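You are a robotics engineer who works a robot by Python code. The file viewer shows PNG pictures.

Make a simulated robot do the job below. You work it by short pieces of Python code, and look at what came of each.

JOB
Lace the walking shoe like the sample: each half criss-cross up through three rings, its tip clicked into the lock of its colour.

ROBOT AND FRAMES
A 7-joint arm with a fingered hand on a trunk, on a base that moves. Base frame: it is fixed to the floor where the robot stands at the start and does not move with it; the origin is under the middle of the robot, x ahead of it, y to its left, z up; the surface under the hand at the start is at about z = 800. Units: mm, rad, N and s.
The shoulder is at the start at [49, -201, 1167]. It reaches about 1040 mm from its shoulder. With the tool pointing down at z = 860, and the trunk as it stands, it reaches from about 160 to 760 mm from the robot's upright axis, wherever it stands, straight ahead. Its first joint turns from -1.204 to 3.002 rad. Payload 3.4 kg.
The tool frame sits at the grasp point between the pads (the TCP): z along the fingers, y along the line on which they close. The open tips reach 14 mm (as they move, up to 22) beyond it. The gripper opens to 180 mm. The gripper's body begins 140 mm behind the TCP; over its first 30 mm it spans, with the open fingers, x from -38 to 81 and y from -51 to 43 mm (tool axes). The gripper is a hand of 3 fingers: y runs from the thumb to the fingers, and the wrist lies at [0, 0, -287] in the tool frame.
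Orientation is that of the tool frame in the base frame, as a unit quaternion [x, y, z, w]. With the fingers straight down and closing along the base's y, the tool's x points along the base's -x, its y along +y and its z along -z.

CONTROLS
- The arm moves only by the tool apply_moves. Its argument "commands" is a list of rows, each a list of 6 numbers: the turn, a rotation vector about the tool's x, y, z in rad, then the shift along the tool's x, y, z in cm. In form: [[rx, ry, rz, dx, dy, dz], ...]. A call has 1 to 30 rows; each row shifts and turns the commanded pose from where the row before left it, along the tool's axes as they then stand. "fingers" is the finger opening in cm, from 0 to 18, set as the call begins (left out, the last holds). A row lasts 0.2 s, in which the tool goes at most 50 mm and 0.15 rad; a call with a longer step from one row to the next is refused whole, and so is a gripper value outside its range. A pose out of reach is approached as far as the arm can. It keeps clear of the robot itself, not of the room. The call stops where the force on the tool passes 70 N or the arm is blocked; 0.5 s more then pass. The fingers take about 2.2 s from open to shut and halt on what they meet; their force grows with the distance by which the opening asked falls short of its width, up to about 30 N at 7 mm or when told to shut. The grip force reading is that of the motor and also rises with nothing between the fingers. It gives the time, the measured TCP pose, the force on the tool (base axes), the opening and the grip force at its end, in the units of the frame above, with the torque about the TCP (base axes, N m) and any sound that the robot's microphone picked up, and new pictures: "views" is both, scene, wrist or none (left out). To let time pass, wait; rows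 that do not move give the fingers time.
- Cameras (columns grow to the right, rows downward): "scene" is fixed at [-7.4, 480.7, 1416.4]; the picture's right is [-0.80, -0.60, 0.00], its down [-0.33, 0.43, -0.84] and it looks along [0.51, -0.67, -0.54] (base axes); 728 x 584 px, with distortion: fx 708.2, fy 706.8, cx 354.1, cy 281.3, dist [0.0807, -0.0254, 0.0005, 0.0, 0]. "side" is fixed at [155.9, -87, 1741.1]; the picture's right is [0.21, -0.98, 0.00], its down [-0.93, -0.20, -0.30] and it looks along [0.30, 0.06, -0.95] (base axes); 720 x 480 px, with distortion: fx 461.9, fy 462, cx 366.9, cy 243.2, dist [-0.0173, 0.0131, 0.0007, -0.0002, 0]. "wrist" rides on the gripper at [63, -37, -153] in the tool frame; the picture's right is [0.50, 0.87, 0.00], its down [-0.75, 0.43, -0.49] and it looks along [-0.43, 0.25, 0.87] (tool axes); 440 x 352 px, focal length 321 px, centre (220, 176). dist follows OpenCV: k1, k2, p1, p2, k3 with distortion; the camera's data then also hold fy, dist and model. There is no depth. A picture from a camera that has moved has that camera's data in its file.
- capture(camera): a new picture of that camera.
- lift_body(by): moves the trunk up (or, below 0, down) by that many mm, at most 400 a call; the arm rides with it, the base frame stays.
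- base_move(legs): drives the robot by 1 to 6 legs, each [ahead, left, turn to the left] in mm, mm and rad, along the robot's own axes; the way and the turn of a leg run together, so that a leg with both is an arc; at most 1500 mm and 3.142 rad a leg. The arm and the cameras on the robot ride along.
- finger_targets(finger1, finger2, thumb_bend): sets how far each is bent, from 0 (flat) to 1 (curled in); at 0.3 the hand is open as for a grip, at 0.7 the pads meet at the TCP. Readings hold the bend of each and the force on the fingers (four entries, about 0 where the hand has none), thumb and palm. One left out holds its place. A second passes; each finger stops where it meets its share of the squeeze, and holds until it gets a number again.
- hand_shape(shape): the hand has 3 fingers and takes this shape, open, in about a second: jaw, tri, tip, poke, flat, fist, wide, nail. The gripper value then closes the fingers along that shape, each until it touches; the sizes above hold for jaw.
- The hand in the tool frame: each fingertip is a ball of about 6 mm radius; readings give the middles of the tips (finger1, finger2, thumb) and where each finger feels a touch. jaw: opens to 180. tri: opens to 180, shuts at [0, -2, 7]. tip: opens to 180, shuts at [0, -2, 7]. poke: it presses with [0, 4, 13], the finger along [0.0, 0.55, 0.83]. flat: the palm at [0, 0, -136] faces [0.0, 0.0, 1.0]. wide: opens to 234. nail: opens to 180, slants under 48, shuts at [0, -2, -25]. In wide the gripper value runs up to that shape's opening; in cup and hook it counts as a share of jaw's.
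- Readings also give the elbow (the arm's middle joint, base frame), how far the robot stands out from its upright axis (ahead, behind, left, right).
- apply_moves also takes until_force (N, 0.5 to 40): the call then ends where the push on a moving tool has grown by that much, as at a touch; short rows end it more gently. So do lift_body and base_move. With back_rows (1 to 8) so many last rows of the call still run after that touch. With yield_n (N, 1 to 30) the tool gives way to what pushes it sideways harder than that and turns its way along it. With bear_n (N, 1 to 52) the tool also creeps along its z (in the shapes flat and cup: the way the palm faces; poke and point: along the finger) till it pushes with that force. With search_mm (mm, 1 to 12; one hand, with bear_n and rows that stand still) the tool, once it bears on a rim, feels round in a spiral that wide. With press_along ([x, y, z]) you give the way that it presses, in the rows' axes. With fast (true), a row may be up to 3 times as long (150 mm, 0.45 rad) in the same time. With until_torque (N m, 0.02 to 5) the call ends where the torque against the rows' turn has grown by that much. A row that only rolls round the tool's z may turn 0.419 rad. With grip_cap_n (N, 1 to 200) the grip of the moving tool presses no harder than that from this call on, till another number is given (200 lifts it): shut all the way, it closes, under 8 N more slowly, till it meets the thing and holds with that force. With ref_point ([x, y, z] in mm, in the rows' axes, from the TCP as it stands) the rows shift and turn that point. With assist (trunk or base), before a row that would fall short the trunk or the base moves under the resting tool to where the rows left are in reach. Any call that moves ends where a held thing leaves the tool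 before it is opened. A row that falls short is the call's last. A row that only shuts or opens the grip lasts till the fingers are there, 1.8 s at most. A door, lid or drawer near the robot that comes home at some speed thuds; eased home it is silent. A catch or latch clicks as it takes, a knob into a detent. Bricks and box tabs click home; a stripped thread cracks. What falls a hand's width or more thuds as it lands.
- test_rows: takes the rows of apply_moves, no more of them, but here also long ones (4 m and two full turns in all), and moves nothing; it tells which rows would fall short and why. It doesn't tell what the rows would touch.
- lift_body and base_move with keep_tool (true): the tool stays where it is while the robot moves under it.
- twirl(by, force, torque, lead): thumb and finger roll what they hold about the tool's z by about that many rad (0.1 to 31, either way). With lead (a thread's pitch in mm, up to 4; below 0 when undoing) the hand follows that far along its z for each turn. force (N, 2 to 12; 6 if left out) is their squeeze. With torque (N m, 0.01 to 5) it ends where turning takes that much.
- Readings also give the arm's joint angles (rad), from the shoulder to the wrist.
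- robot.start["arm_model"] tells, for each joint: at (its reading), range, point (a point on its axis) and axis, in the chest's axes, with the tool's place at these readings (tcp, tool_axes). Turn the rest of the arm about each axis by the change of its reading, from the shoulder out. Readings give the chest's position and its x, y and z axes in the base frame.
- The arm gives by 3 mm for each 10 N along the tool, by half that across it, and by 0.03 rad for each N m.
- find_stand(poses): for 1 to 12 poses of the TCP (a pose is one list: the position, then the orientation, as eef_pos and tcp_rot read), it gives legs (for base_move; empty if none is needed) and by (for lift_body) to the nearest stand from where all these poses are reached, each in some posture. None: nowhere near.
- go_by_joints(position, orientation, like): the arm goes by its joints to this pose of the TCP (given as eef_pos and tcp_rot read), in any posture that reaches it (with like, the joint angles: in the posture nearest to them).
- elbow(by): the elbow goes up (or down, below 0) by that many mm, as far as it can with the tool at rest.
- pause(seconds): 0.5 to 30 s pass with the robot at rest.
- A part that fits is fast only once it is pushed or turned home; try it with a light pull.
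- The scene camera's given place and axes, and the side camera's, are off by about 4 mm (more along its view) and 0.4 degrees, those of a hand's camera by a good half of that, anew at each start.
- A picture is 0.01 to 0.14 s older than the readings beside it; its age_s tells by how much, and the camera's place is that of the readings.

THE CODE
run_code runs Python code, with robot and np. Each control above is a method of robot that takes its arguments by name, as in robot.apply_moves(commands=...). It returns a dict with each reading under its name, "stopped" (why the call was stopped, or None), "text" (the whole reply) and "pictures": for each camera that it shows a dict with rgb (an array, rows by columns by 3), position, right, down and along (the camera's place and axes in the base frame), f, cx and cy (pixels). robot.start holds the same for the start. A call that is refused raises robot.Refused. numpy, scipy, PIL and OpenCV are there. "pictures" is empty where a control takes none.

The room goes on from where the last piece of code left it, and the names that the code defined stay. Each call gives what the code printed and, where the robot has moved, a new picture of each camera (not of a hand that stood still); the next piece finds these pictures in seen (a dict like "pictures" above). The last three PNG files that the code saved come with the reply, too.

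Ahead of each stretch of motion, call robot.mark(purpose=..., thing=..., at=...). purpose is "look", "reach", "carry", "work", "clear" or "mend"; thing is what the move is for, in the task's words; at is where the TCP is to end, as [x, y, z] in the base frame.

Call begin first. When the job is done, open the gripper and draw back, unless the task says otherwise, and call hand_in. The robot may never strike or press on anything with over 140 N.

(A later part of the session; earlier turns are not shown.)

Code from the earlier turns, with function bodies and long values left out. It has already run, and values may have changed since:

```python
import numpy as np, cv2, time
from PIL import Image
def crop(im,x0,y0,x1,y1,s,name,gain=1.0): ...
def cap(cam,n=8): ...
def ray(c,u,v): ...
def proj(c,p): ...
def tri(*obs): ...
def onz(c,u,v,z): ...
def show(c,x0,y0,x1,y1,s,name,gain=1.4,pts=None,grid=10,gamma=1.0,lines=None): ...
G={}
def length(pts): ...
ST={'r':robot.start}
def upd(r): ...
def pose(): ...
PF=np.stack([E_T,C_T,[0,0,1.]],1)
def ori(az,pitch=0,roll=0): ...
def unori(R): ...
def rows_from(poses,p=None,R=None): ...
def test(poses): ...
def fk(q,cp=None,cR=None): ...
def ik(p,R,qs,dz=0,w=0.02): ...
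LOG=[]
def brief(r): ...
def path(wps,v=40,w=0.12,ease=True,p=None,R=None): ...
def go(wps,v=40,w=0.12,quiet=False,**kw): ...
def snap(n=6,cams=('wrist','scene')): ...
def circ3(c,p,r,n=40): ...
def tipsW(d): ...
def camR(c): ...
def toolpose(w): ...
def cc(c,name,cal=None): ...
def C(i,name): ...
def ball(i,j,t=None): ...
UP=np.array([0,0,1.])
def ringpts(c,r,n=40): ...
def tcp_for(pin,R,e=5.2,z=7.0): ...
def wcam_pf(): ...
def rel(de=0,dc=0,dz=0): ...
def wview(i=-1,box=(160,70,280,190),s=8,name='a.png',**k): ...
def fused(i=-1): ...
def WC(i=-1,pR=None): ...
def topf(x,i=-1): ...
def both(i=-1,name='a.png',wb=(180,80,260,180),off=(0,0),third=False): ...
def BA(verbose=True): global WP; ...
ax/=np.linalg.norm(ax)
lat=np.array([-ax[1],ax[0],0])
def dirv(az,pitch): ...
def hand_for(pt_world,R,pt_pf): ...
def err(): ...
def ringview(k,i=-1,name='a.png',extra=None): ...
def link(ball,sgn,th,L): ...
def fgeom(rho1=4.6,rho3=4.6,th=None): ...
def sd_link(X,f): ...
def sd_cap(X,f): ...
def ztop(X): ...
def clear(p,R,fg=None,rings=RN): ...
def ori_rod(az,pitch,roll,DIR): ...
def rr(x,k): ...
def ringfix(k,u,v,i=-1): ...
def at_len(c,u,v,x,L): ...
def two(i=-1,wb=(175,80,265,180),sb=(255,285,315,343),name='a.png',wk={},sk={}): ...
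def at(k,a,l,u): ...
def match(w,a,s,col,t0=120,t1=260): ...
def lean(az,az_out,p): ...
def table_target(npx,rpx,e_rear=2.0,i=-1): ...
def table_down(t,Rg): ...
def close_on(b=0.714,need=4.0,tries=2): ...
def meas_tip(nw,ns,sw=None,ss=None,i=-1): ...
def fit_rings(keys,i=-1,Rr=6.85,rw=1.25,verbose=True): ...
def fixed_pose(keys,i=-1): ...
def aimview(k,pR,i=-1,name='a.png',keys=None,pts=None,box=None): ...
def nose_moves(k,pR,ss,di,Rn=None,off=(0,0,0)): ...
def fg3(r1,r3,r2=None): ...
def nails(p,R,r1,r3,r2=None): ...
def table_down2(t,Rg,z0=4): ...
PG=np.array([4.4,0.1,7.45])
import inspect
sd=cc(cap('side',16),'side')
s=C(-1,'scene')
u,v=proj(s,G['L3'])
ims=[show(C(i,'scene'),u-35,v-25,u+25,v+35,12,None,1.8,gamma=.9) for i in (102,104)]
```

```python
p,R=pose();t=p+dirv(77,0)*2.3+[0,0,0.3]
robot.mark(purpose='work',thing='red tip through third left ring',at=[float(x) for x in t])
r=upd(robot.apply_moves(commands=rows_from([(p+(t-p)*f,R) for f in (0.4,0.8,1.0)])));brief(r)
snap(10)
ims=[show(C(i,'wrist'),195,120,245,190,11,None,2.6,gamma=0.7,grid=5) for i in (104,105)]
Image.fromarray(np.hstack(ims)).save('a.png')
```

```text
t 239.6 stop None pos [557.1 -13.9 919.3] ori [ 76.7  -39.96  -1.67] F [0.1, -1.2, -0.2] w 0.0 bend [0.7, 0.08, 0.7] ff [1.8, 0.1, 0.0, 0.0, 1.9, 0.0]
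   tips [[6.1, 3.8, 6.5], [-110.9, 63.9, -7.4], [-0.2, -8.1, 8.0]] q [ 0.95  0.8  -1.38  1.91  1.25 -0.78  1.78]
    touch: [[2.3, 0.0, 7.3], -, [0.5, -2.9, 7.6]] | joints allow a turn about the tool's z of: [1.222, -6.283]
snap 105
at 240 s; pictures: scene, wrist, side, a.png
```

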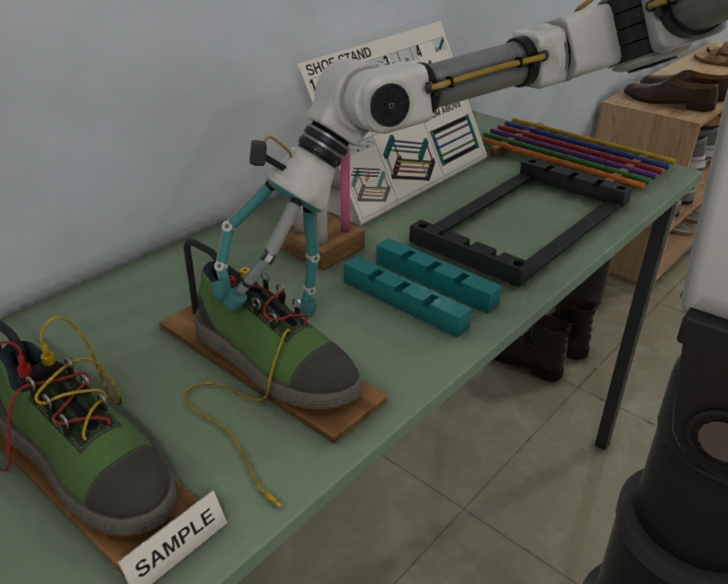

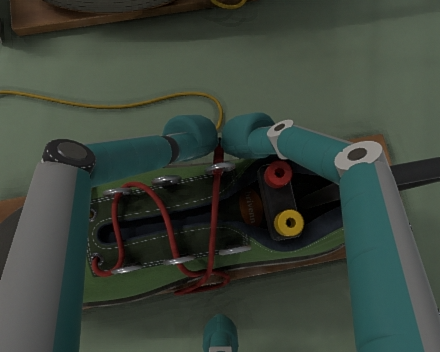

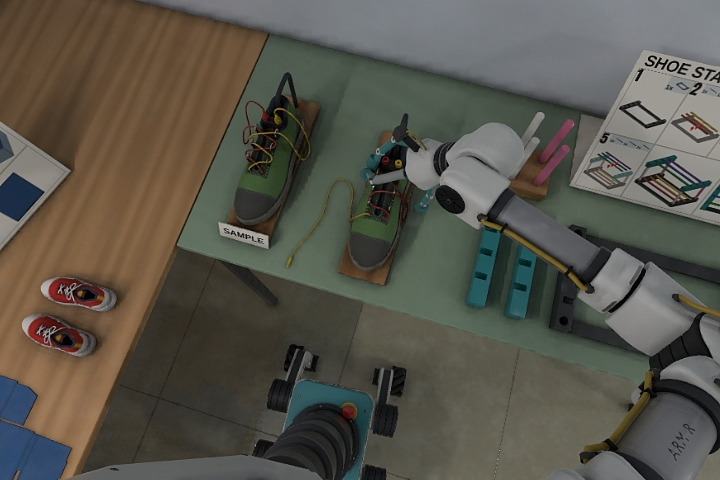

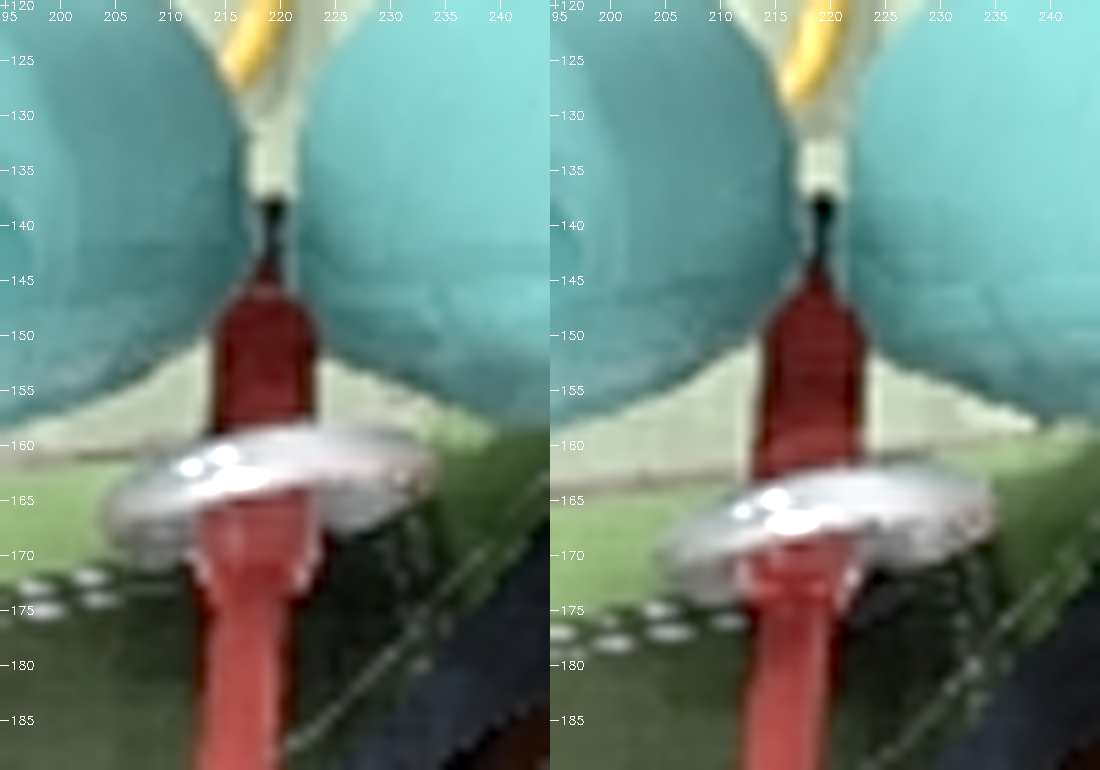

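```python
robot.mark(purpose='reach',thing='sleeve of the red tip',at=[float(x) for x in pose()[0]-dirv(77,20)*7])
r=upd(robot.finger_targets(finger1=0.68,thumb_bend=0.68));brief(r)
snap(10)
ims=[show(C(i,'wrist'),195,120,245,190,11,None,2.6,gamma=0.7,grid=5) for i in (102,106)]
Image.fromarray(np.hstack(ims)).save('a.png')
```

```text
t 241.0 stop None pos [557.6 -13.9 919.4] ori [ 76.8  -40.06  -1.81] F [0.3, 0.0, -0.3] w 4.0 bend [0.68, 0.08, 0.68] ff [0.0, 0.0, 0.1, 0.0, 0.0, 0.0]
   tips [[8.2, 5.5, 8.1], [-110.9, 63.9, -7.4], [-0.1, -11.4, 7.4]] q [ 0.95  0.8  -1.38  1.91  1.25 -0.78  1.78]
    mean force: [-0.16, 0.23, -0.06]
snap 106
at 241 s; pictures: scene, wrist, side, a.png
```

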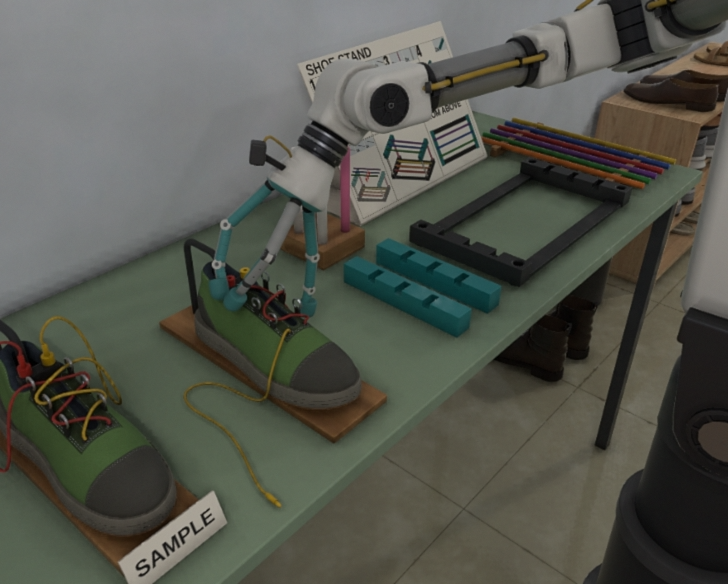

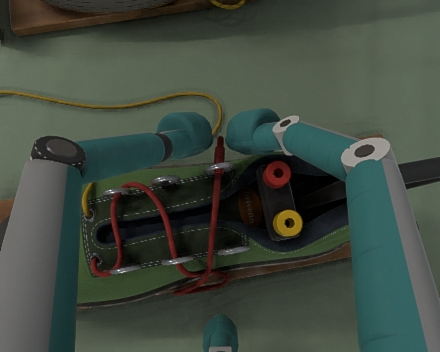

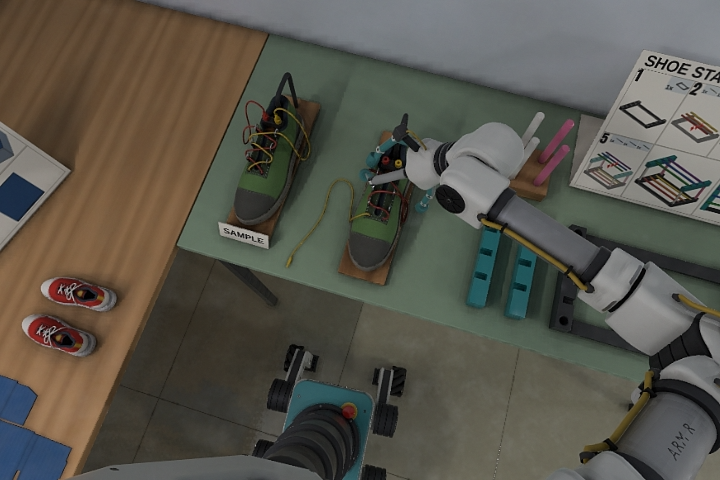

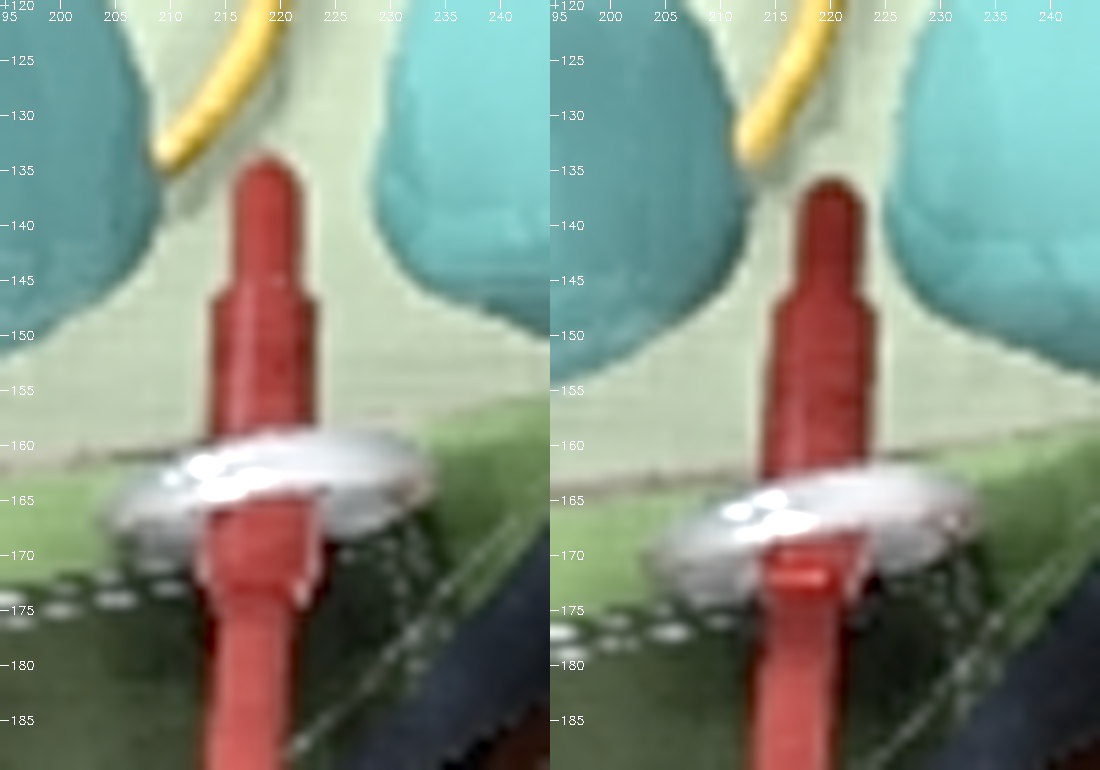

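```python
from scipy.optimize import least_squares
def rod_in_ring(k,pR,npx,bpx,i=-1,L=24.9):
    w=WC(i,pR);RPt=ringpts(G[k],6.85,200)
    def f(x):
        n,b=x[:3],x[3:];d=(n-b)/np.linalg.norm(n-b)
        V=RPt-b;h=np.linalg.norm(V-np.outer(V@d,d),axis=1);h=h[RPt[:,2]<G[k][2]].min()
        return np.r_[proj(w,n)-npx,proj(w,b)-bpx,3*(np.linalg.norm(n-b)-L),3*(h-4.2)]
    sg=1 if k[0]=='L' else -1
    s=least_squares(f,np.r_[at(k,2,20*sg,-8),at(k,0,-3*sg,-1.5)]);n,b=s.x[:3],s.x[3:];d=(n-b)/np.linalg.norm(n-b)
    print('n',rr(n,k),'b',rr(b,k),'az',np.degrees(np.arctan2(d[1],d[0]))%360,'down',-np.degrees(np.arcsin(d[2])),'cost',s.cost)
    return n,b,d
rod_in_ring('L3',ringfix('L3',218.8,164.4,102),(218.7,133.3),(217.9,174.8),102)
pR=ringfix('L3',218.6,168.2);print(pR[0]-pose()[0],pR[0]-fused()[0])
n,b,dr=rod_in_ring('L3',pR,(220.2,135.3),(217.6,174.8))
R=pose()[1]
for s_ in (12,13,14,15):
    for Rr in (R,ori(75,-35,-2)):
        tp=hand_for(n-dr*s_,Rr,(4.2,0.1,7.45))
        print(s_,rr(n-dr*s_,'L3'),clear(*tp,fg=fg3(8.2,8.2,100),rings=['L2','L3','lockR']),clear(*tp,fg=fg3(11,11,100),rings=['L2','L3','lockR']))
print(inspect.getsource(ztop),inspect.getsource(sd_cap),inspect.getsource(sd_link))
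```

```text
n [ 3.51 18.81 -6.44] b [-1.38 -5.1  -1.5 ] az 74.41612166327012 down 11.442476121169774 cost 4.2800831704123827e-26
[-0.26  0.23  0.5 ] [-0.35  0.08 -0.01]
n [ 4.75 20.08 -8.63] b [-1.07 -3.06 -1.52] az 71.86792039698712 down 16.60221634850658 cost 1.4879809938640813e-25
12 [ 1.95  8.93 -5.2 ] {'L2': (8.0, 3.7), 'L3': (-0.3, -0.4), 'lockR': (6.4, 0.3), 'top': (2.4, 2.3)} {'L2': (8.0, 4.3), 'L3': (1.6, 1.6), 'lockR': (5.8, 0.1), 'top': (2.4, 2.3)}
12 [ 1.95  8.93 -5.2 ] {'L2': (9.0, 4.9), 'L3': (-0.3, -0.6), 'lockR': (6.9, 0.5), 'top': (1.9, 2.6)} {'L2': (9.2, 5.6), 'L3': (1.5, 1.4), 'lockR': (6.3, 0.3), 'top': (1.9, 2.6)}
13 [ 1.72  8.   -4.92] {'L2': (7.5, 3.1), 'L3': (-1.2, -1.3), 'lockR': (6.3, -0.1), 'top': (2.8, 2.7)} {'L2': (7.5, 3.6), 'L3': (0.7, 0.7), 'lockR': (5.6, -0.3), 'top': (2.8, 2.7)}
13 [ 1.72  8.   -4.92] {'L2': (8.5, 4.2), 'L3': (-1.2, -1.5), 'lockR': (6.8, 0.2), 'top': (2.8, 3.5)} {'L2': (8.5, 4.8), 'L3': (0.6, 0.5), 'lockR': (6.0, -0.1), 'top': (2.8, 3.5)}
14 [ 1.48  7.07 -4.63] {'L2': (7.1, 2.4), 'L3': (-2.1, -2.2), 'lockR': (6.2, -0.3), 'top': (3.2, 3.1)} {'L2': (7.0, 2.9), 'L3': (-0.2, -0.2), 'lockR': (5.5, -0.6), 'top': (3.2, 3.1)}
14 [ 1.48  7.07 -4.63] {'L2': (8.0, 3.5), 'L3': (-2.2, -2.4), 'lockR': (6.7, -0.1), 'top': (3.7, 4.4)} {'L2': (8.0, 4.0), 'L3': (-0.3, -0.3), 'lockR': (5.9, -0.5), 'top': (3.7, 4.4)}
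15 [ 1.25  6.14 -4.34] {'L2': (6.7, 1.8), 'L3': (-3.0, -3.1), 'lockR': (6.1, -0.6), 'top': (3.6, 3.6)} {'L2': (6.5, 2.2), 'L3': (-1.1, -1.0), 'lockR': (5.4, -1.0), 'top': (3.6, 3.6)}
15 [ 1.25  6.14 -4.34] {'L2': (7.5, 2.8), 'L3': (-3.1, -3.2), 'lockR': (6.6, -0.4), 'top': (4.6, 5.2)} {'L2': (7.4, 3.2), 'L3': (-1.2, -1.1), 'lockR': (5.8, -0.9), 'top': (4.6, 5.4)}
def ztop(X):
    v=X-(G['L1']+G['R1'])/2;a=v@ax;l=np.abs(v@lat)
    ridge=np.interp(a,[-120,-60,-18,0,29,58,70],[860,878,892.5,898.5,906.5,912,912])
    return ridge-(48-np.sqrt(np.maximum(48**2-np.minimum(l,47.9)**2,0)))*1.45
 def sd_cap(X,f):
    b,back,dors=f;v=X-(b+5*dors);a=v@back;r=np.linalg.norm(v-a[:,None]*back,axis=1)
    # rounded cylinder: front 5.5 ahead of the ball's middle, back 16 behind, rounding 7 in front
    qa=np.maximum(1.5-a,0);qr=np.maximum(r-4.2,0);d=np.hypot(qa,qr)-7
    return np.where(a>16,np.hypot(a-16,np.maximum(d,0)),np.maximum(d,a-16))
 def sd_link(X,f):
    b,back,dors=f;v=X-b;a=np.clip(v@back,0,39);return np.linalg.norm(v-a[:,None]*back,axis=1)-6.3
at 241 s; pictures: none, as the robot has not moved
```

```python
for az in (80,84,88):
  for pit,ro in ((-40,-2),(-40,-8),(-40,4),(-45,-2),(-35,-2)):
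    Rr=ori(az,pit,ro)
    tp=hand_for(n-dr*13.3,Rr,(4.2,0.1,7.45))
    c1=clear(*tp,fg=fg3(8.2,8.2),rings=['L2','L3','lockR']);c2=clear(*tp,fg=fg3(11,11),rings=['L2','L3','lockR'])
    f2=tp[0]+Rr@np.array([-110.9,63.9,-7.4])
    print(az,pit,ro,c1,c2['lockR'],'f2',f2.round(0), 'c-axis',(Rr@PF[:,1]).round(2), 'rod.c',round(float(dr@(Rr@PF[:,1])),2))
print('f2 now',pose()[0]+pose()[1]@np.array([-110.9,63.9,-7.4]))
```

```text
80 -40 -2 {'L2': (7.0, 2.0), 'L3': (-1.0, -1.1), 'lockR': (6.5, 0.5), 'top': (8.7, 6.3)} (5.9, 0.4) f2 [ 537. -123.  844.] c-axis [ 0.98 -0.2   0.03] rod.c 0.11
80 -40 -8 {'L2': (6.2, 2.1), 'L3': (-1.8, -1.9), 'lockR': (7.7, 1.2), 'top': (8.9, 6.6)} (7.0, 0.9) f2 [ 536. -123.  844.] c-axis [ 0.96 -0.26  0.11] rod.c 0.02
80 -40 4 {'L2': (8.0, 2.3), 'L3': (-0.6, -0.9), 'lockR': (5.3, 0.5), 'top': (8.4, 5.9)} (5.0, 0.1) f2 [ 539. -123.  844.] c-axis [ 0.99 -0.13 -0.05] rod.c 0.19
80 -45 -2 {'L2': (6.3, 1.3), 'L3': (-1.3, -1.2), 'lockR': (5.8, -0.1), 'top': (8.6, 6.2)} (5.3, -0.3) f2 [ 538. -116.  835.] c-axis [ 0.98 -0.2   0.02] rod.c 0.11
80 -35 -2 {'L2': (7.6, 2.6), 'L3': (-0.8, -1.0), 'lockR': (7.1, 1.1), 'top': (8.8, 6.3)} (6.6, 1.0) f2 [ 536. -129.  854.] c-axis [ 0.98 -0.19  0.03] rod.c 0.11
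84 -40 -2 {'L2': (6.6, 1.0), 'L3': (-0.5, -0.8), 'lockR': (6.7, 1.3), 'top': (8.9, 6.7)} (6.4, 1.5) f2 [ 545. -124.  844.] c-axis [ 0.99 -0.13  0.03] rod.c 0.17
84 -40 -8 {'L2': (5.6, 0.8), 'L3': (-1.2, -1.3), 'lockR': (7.9, 1.9), 'top': (9.2, 7.1)} (7.3, 1.7) f2 [ 543. -124.  844.] c-axis [ 0.98 -0.19  0.11] rod.c 0.09
84 -40 4 {'L2': (7.8, 1.5), 'L3': (-1.3, -1.7), 'lockR': (5.8, 1.3), 'top': (8.7, 6.4)} (5.7, 1.3) f2 [ 546. -124.  844.] c-axis [ 1.   -0.06 -0.05] rod.c 0.26
84 -45 -2 {'L2': (6.1, 0.4), 'L3': (-0.8, -1.0), 'lockR': (6.0, 0.6), 'top': (8.8, 6.7)} (5.7, 0.7) f2 [ 546. -118.  835.] c-axis [ 0.99 -0.13  0.02] rod.c 0.17
84 -35 -2 {'L2': (7.2, 1.6), 'L3': (-0.2, -0.7), 'lockR': (7.5, 2.0), 'top': (9.0, 6.8)} (7.2, 2.2) f2 [ 544. -130.  854.] c-axis [ 0.99 -0.12  0.03] rod.c 0.17
88 -40 -2 {'L2': (6.4, 0.1), 'L3': (-1.2, -1.5), 'lockR': (7.2, 2.3), 'top': (9.2, 7.2)} (7.1, 2.6) f2 [ 553. -125.  844.] c-axis [ 1.   -0.06  0.03] rod.c 0.24
88 -40 -8 {'L2': (5.1, -0.3), 'L3': (-0.6, -0.7), 'lockR': (8.1, 2.6), 'top': (9.2, 7.1)} (7.8, 2.7) f2 [ 551. -125.  844.] c-axis [ 0.99 -0.12  0.11] rod.c 0.15
88 -40 4 {'L2': (7.7, 0.8), 'L3': (-2.0, -2.4), 'lockR': (6.4, 2.4), 'top': (9.0, 6.9)} (6.5, 2.7) f2 [ 554. -125.  844.] c-axis [ 1.    0.01 -0.05] rod.c 0.32
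88 -45 -2 {'L2': (6.0, -0.3), 'L3': (-1.6, -1.7), 'lockR': (6.3, 1.5), 'top': (9.1, 7.1)} (6.2, 1.8) f2 [ 553. -118.  835.] c-axis [ 1.   -0.06  0.02] rod.c 0.24
88 -35 -2 {'L2': (6.9, 0.6), 'L3': (-0.9, -1.4), 'lockR': (8.0, 3.1), 'top': (9.3, 7.2)} (7.9, 3.4) f2 [ 552. -131.  854.] c-axis [ 1.   -0.05  0.03] rod.c 0.24
f2 now [ 533.81 -113.83  842.69]
at 241 s; pictures: none, as the robot has not moved
```

```python
E0=pR[0]-pose()[0]
Rr=ori(83,-37,-2);tp=hand_for(n-dr*12.6-E0,Rr,(4.2,0.1,7.45))
r=upd(robot.finger_targets(finger1=0.672,thumb_bend=0.672))
robot.mark(purpose='reach',thing='sleeve of the red tip',at=[float(x) for x in tp[0]])
go([tp],v=3,w=0.04)
snap(10)
pR=fused();w=WC(-1,pR);print(proj(w,G['L3']))
show(w,170,105,290,200,8,'a.png',2.2,lines=[proj(w,ringpts(G[j],6.85)) for j in ['L3']],pts=proj(w,np.array([pR[0]+pR[1]@PF@PG,n,b,G['lockR']])),gamma=0.8);
```

```text
t 243.1 stop None pos [556.3 -20.7 921.5] ori [ 82.88 -37.18  -2.3 ] F [0.5, 0.2, 0.2] w 8.3 bend [0.67, 0.08, 0.67] ff [0.0, 0.0, 0.0, 0.0, 0.0, 0.0]
   tips [[11.8, 7.1, 7.1], [-110.9, 63.9, -7.4], [0.1, -12.6, 6.9]] q [ 1.    0.79 -1.39  1.88  1.36 -0.86  1.64]
    joints allow a turn about the tool's z of: [1.396, -4.538]
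snap 107
[217.76 156.52]
at 243 s; pictures: scene, wrist, side, a.png
```

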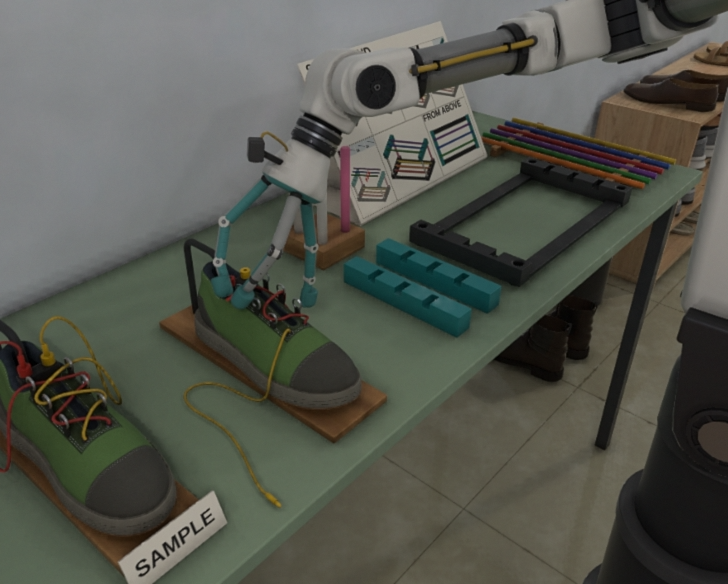

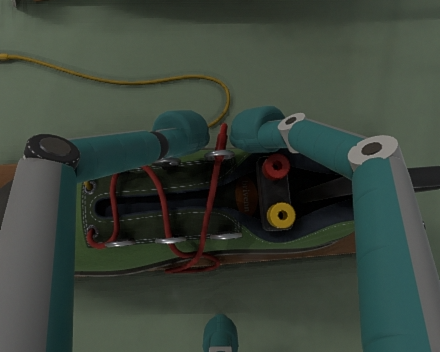

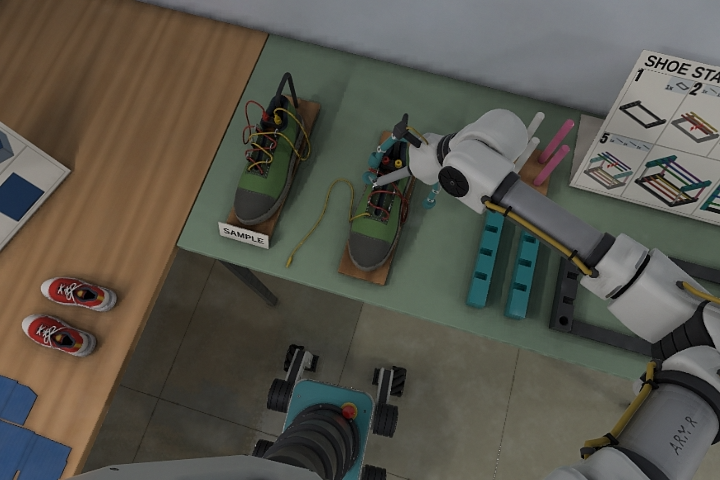

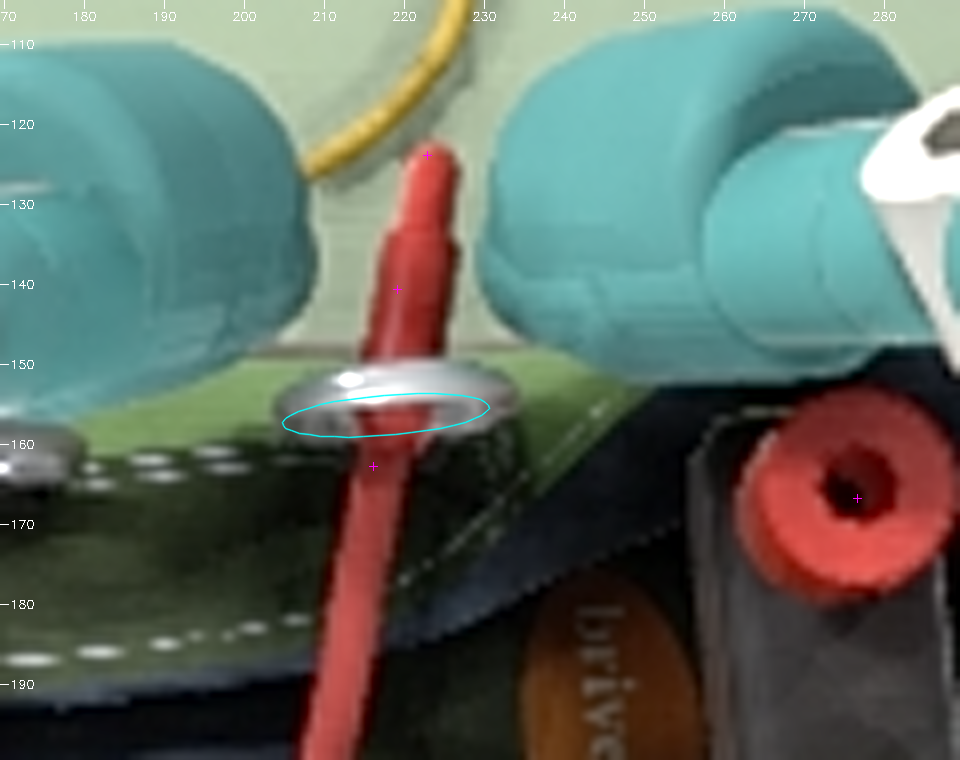

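```python
pR=ringfix('L3',219.2,154.8);print(pR[0]-pose()[0],pR[0]-fused()[0])
w=WC(-1,pR);print(proj(w,n),proj(w,b))
pg=pR[0]+pR[1]@PF@np.array([4.2,0.1,7.45])
s_=(n-pg)@dr;v=pg-(n-dr*s_);print('s',s_,'off',v@np.array([ax,lat,UP]).T,'in pf',v@pR[1]@PF)
print(clear(*pR,fg=fg3(8.2,8.2),rings=['L2','L3','lockR']))
s=C(-1,'scene');u,v=proj(s,G['L3'])
tips=np.array(ST['r']['fingertips'])
show(s,u-35,v-25,u+25,v+35,12,'a.png',1.8,gamma=.9,pts=proj(s,np.array([n,b,pR[0]+pR[1]@tips[0],pR[0]+pR[1]@tips[2]])));
```

```text
[-1.26 -0.25 -0.25] [-0.88 -0.77 -0.2 ]
[224.32 122.38] [217.58 161.16]
s 12.554001949008633 off [-0.99  0.25  0.01] in pf [ 0.16 -1.01  0.07]
{'L2': (6.8, 1.8), 'L3': (-0.0, -0.3), 'lockR': (8.0, 2.4), 'top': (9.2, 6.8)}
at 243 s; pictures: a.png
```

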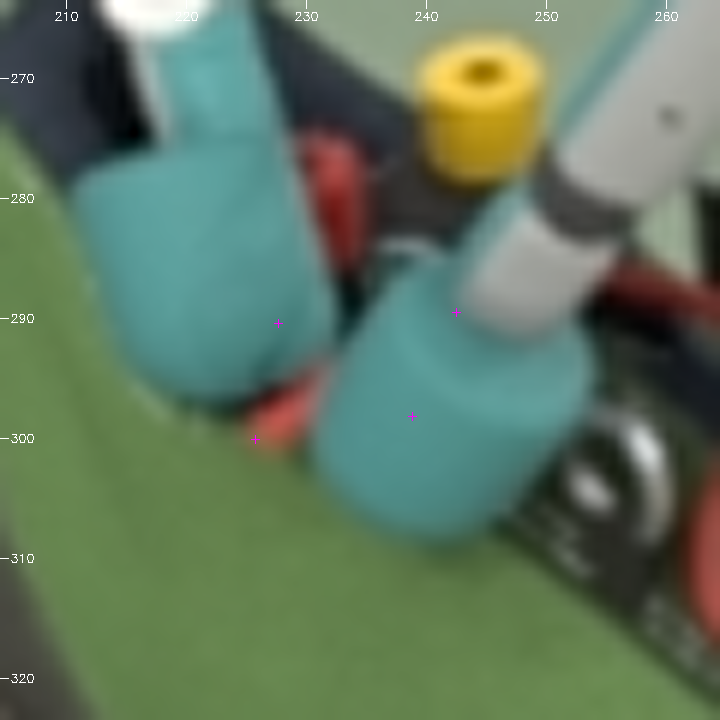

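```python
print(proj(s,n))
for ns in ((225.4,300.0),(225.8,299.6)):
    nn=meas_tip((223.8,122.2),ns)
print('ring-based', (n-pR[0])@pR[1]@PF, 'dir',dr@pR[1]@PF)
x,e=tri((WC(-1,pR),223.8,122.2),(s,225.5,299.9));print(rr(x,'L3'),e)
```

```text
[225.78 300.13]
nose [11.27  2.52 17.12] [0.3, 0.3]
nose [11.36  2.38 16.46] [0.5, 0.5]
ring-based [11.28  3.   17.46] dir [0.58 0.15 0.8 ]
[ 4.62 20.26 -8.19] [0.3, 0.3]
at 243 s; pictures: none, as the robot has not moved
```

```python
r=upd(robot.finger_targets(finger1=0.702,thumb_bend=0.702));brief(r)
snap(10)
ims=[show(C(i,'wrist'),195,110,245,180,11,None,2.6,gamma=0.7,grid=5) for i in (107,108)]
Image.fromarray(np.hstack(ims)).save('a.png')
s=C(-1,'scene');u,v=proj(s,G['L3'])
show(s,u-35,v-25,u+25,v+35,12,'b.png',1.8,gamma=.9,pts=proj(s,np.array([n,b])));
```

```text
t 244.5 stop None pos [556.3 -20.6 921.6] ori [ 82.78 -37.09  -2.16] F [0.5, 0.8, 0.1] w 1.4 bend [0.69, 0.08, 0.68] ff [0.6, 0.0, 0.0, 0.0, 0.5, 0.0]
   tips [[6.5, 4.9, 7.6], [-110.9, 63.9, -7.4], [0.7, -10.9, 6.7]] q [ 1.    0.79 -1.39  1.88  1.36 -0.86  1.64]
    mean force: [-0.09, 0.04, 0.23] | touch: [[3.7, 0.5, 7.6], -, [0.8, -5.5, 7.5]]
snap 108
at 245 s; pictures: scene, wrist, side, a.png, b.png
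```

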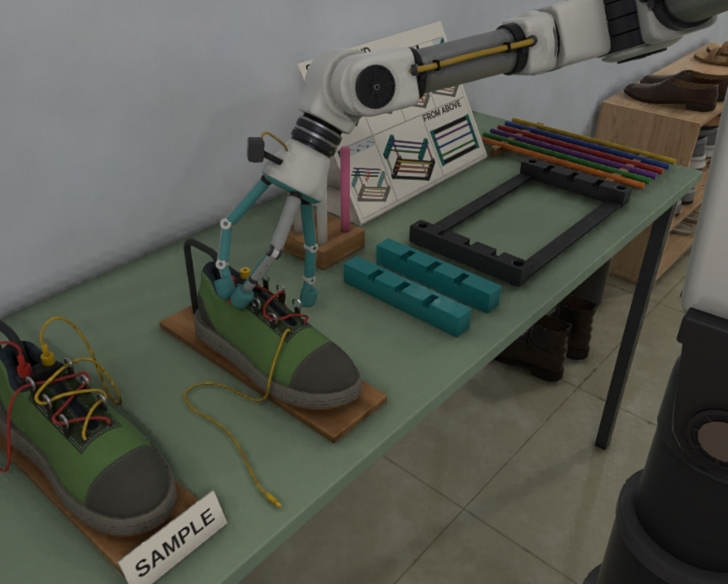

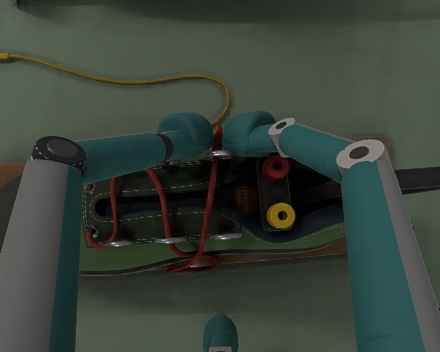

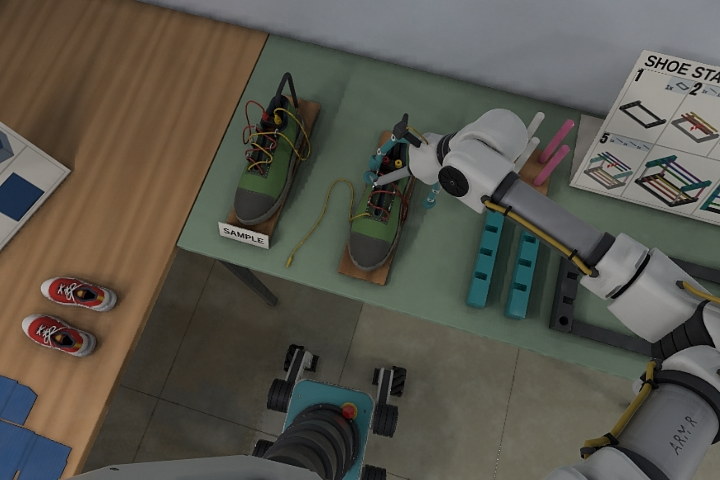

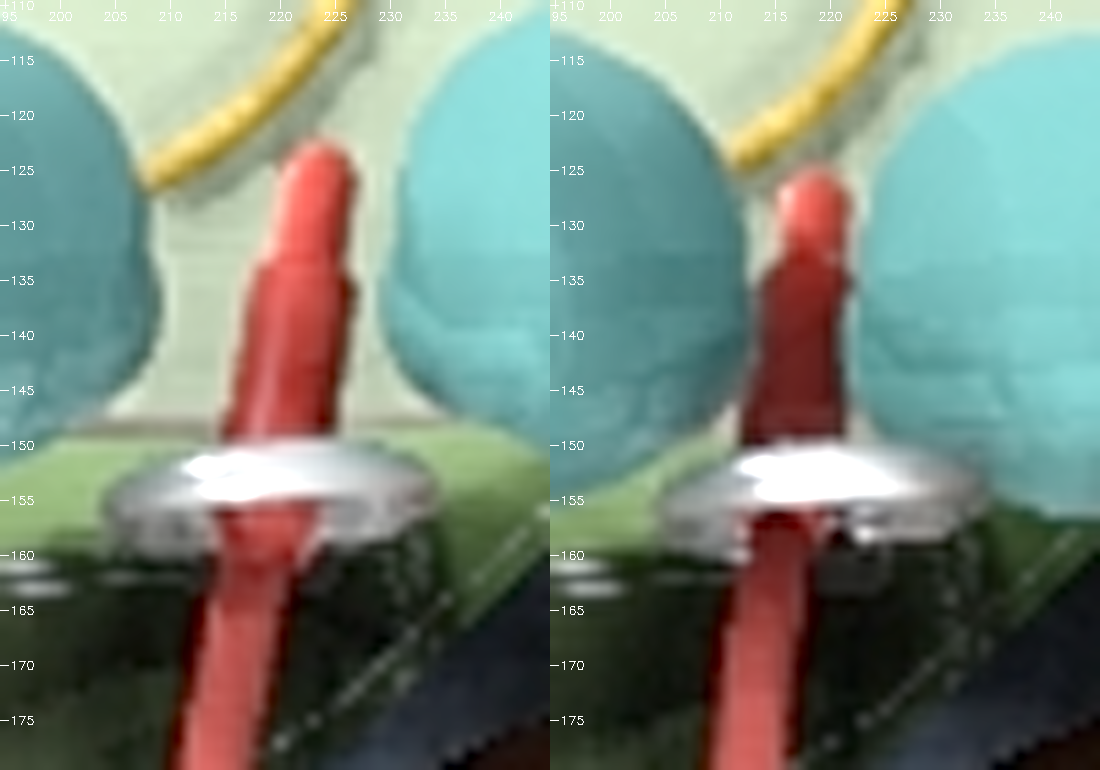

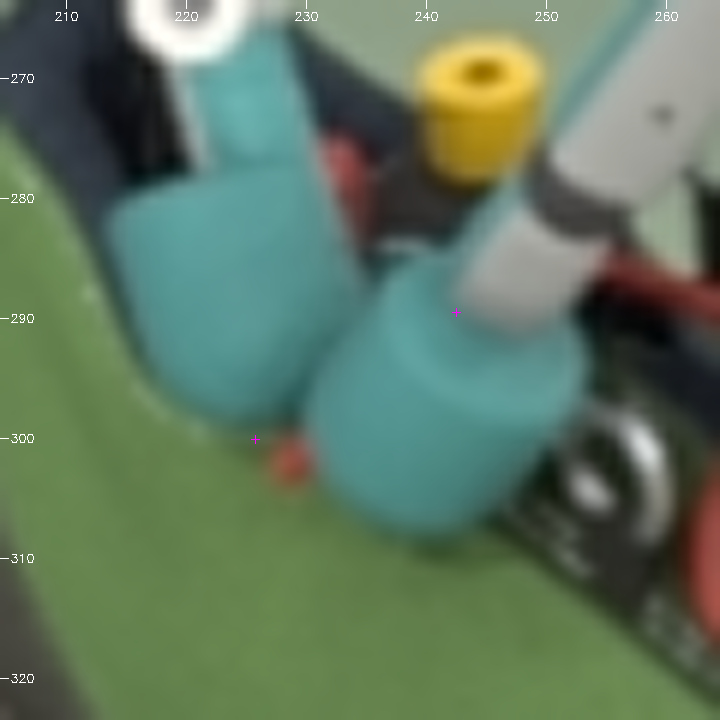

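```python
r=upd(robot.finger_targets(finger1=0.703,thumb_bend=0.703));brief(r)
snap(10)
ims=[show(C(i,'wrist'),195,110,245,180,11,None,2.6,gamma=0.7,grid=5) for i in (108,109)]
Image.fromarray(np.hstack(ims)).save('a.png')
s=C(-1,'scene');u,v=proj(s,G['L3'])
show(s,u-35,v-25,u+25,v+35,12,'b.png',1.8,gamma=.9,pts=proj(s,np.array([n,b])));
```

```text
t 245.5 stop None pos [556.1 -20.5 921.7] ori [ 82.78 -37.09  -2.16] F [0.0, 0.0, 1.0] w 0.0 bend [0.69, 0.08, 0.7] ff [2.1, 0.0, 0.0, 0.0, 2.4, 0.1]
   tips [[6.7, 3.6, 8.2], [-110.9, 63.9, -7.4], [0.2, -9.0, 7.8]] q [ 1.    0.79 -1.39  1.88  1.36 -0.86  1.64]
    mean force: [-0.05, 0.37, 0.18] | touch: [[4.3, 0.0, 8.7], -, [1.3, -4.2, 7.7]]
snap 109
at 246 s; pictures: scene, wrist, side, a.png, b.png
```

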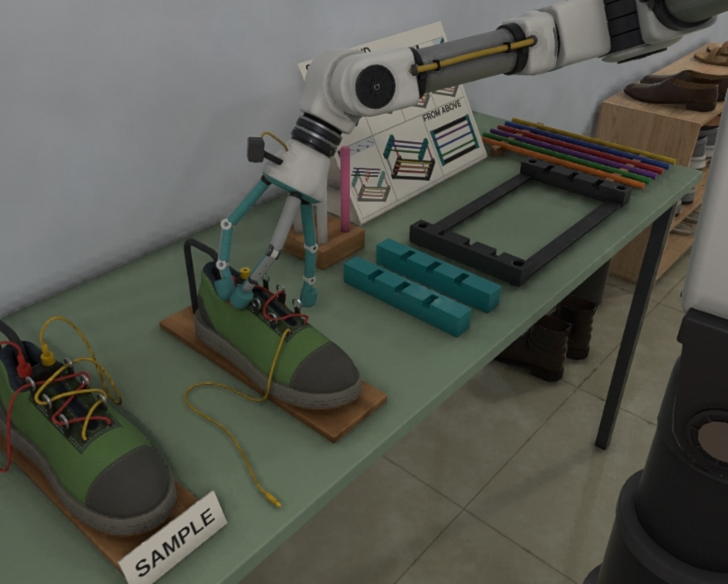

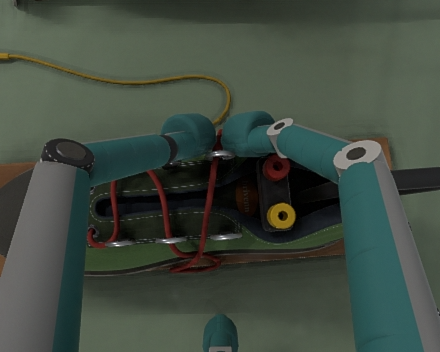

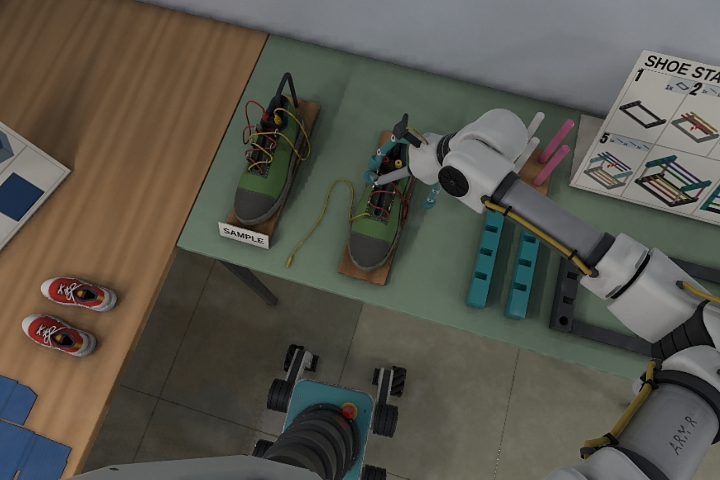

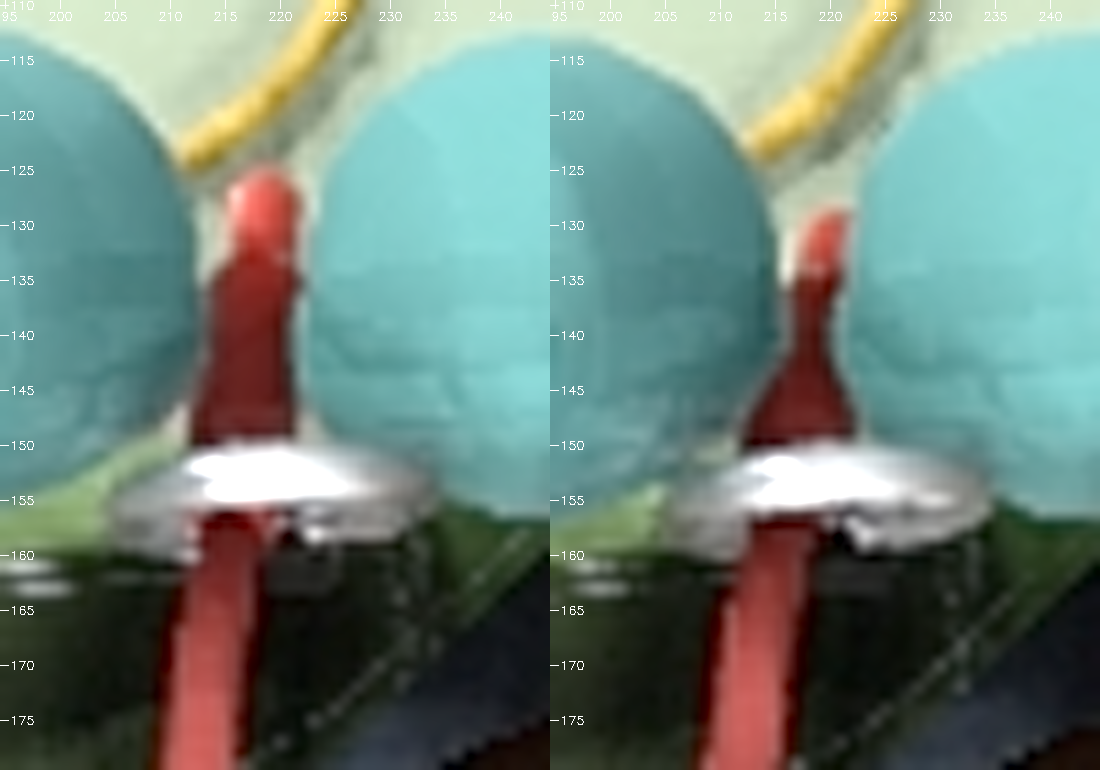

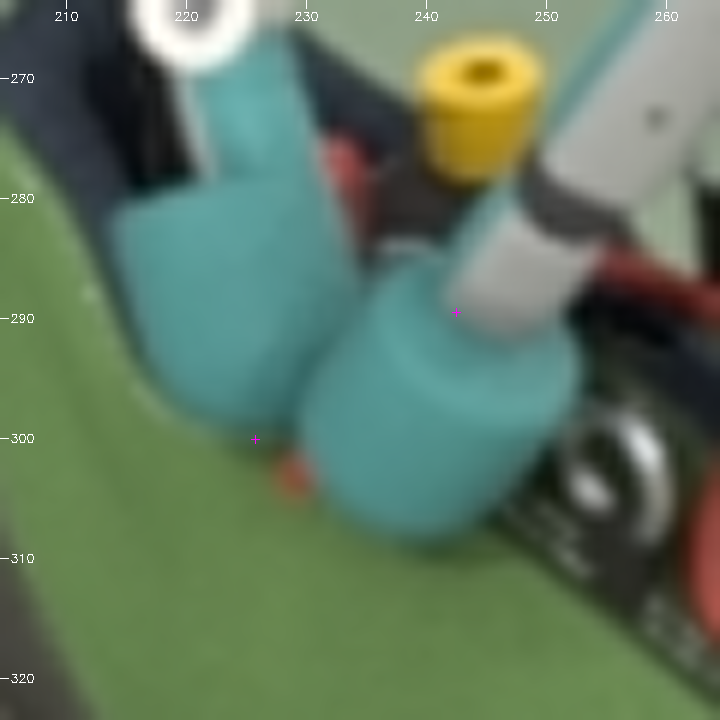

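```python
pR=ringfix('L3',219.3,154.9)
for i,nw,ns in ((108,(218.6,124.3),(228.5,303.8)),(109,(220.2,128.3),(228.9,304.9))):
    x,e=tri((WC(i,pR),*nw),(C(i,'scene'),*ns));npf=(x-pR[0])@pR[1]@PF
    d=npf-np.array([3.5,-0.3,8.0]);L=np.linalg.norm(d);d/=L
    rear=x-25*(pR[1]@PF@d)
    print(i,'nose rel',rr(x,'L3'),e,'pf',npf,'s',L,'d',d,'angle',np.degrees(np.arctan2(d[2],d[0])),'rear rel',rr(rear,'L3'),proj(WC(i,pR),rear))
print(ztop(np.array([x])),x)
```

```text
108 nose rel [  1.14  19.96 -12.5 ] [0.6, 0.6] pf [ 8.61 -0.64 20.27] s 13.298451150381656 d [ 0.38 -0.03  0.92] angle 67.37953592348008 rear rel [-0.3  -1.59  0.09] [218.97 157.86]
109 nose rel [  2.17  18.53 -15.45] [0.4, 0.4] pf [ 5.74  0.41 21.83] s 14.030700596372414 d [0.16 0.05 0.99] angle 80.80961903838619 rear rel [-1.03  0.66  1.74] [217.32 153.15]
[881.94] [558.44  -3.47 907.45]
at 246 s; pictures: none, as the robot has not moved
```

```python
p,R=pose();PIN=np.array([3.5,-0.3,8.0]);g0=p+R@PF@PIN
wps=[hand_for(g0+dirv(85,0)*9+[0,0,0.5],R,PIN),
     hand_for(g0+dirv(90,0)*18+[0,0,7],ori(85,-22,-1),PIN),
     hand_for(g0+dirv(96,0)*32+[0,0,24],ori(87,-6,0),PIN),
     hand_for(g0+dirv(102,0)*70+[0,0,48],ori(88,-4,0),PIN)]
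for q,Q in path(wps,10,0.09): print(q.round(0),(q+Q@np.array([-110.9,63.9,-7.4])).round(0))
test(wps)
```

```text
[557. -16. 922.] [ 543. -121.  851.]
[557. -10. 924.] [ 543. -119.  858.]
[557.  -6. 926.] [ 544. -121.  870.]
[557.  -3. 929.] [ 545. -122.  883.]
[556.   1. 933.] [ 546. -121.  897.]
[555.   6. 939.] [ 546. -119.  913.]
[554.  11. 945.] [ 547. -116.  930.]
[553.  16. 950.] [ 547. -112.  944.]
[551.  24. 955.] [ 545. -104.  950.]
[549.  32. 960.] [543. -96. 956.]
[546.  40. 965.] [541. -88. 963.]
[544.  48. 971.] [539. -81. 969.]
[543.  51. 973.] [538. -77. 972.]
every row is in reach
fingertips at the last pose, as now bent (base frame): [[549.0, 55.0, 965.0], [538.0, -77.0, 972.0], [535.0, 56.0, 965.0]]
at 246 s; pictures: scene, wrist, side
```

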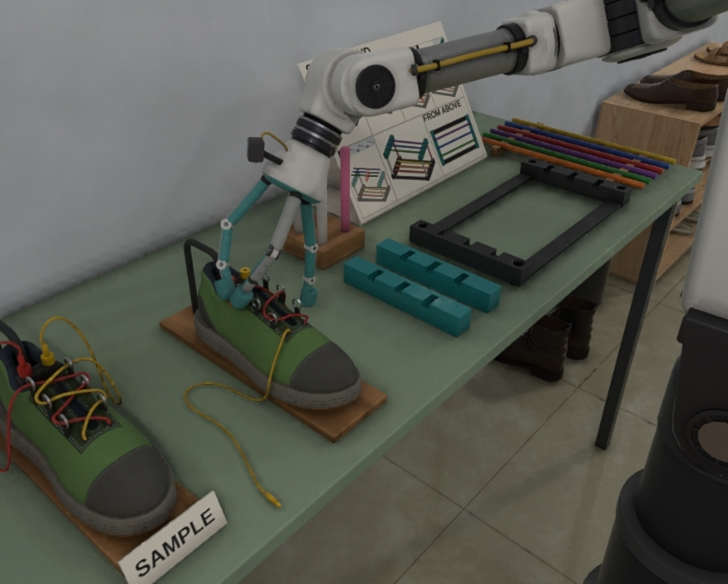

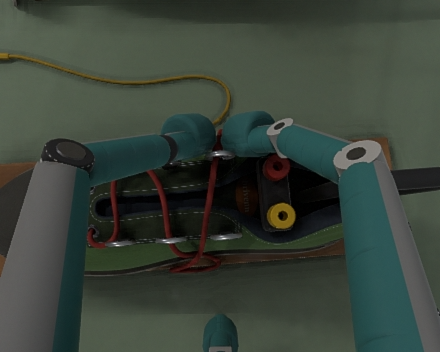

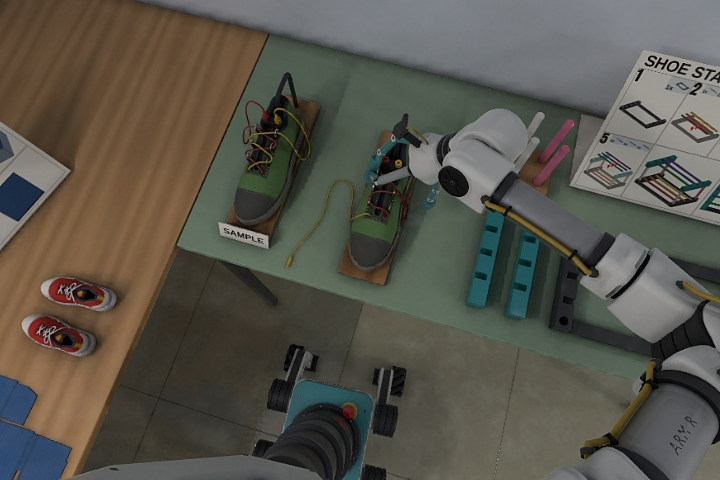

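```python
robot.mark(purpose='work',thing='red lace through third left ring',at=[float(x) for x in wps[-1][0]])
go(wps,8,0.08)
snap(8)
two(wb=(170,100,270,220),sb=(170,235,290,335))
```

```text
t 249.0 stop None pos [540.7  50.1 972.4] ori [88.21 -3.95  0.09] F [-0.3, -0.4, 0.9] w 0.0 bend [0.69, 0.08, 0.7] ff [1.7, 0.0, 0.0, 0.0, 1.7, 0.1]
   tips [[6.7, 3.6, 8.2], [-110.9, 63.9, -7.4], [0.0, -7.7, 7.2]] q [ 1.32  0.34 -1.56  1.75  1.33 -1.47  1.96]
    touch: [[3.3, 0.9, 9.0], -, [0.3, -3.0, 9.2]] | joints allow a turn about the tool's z of: [1.047, -4.887]
snap 110
at 249 s; pictures: scene, wrist, side, a.png
```

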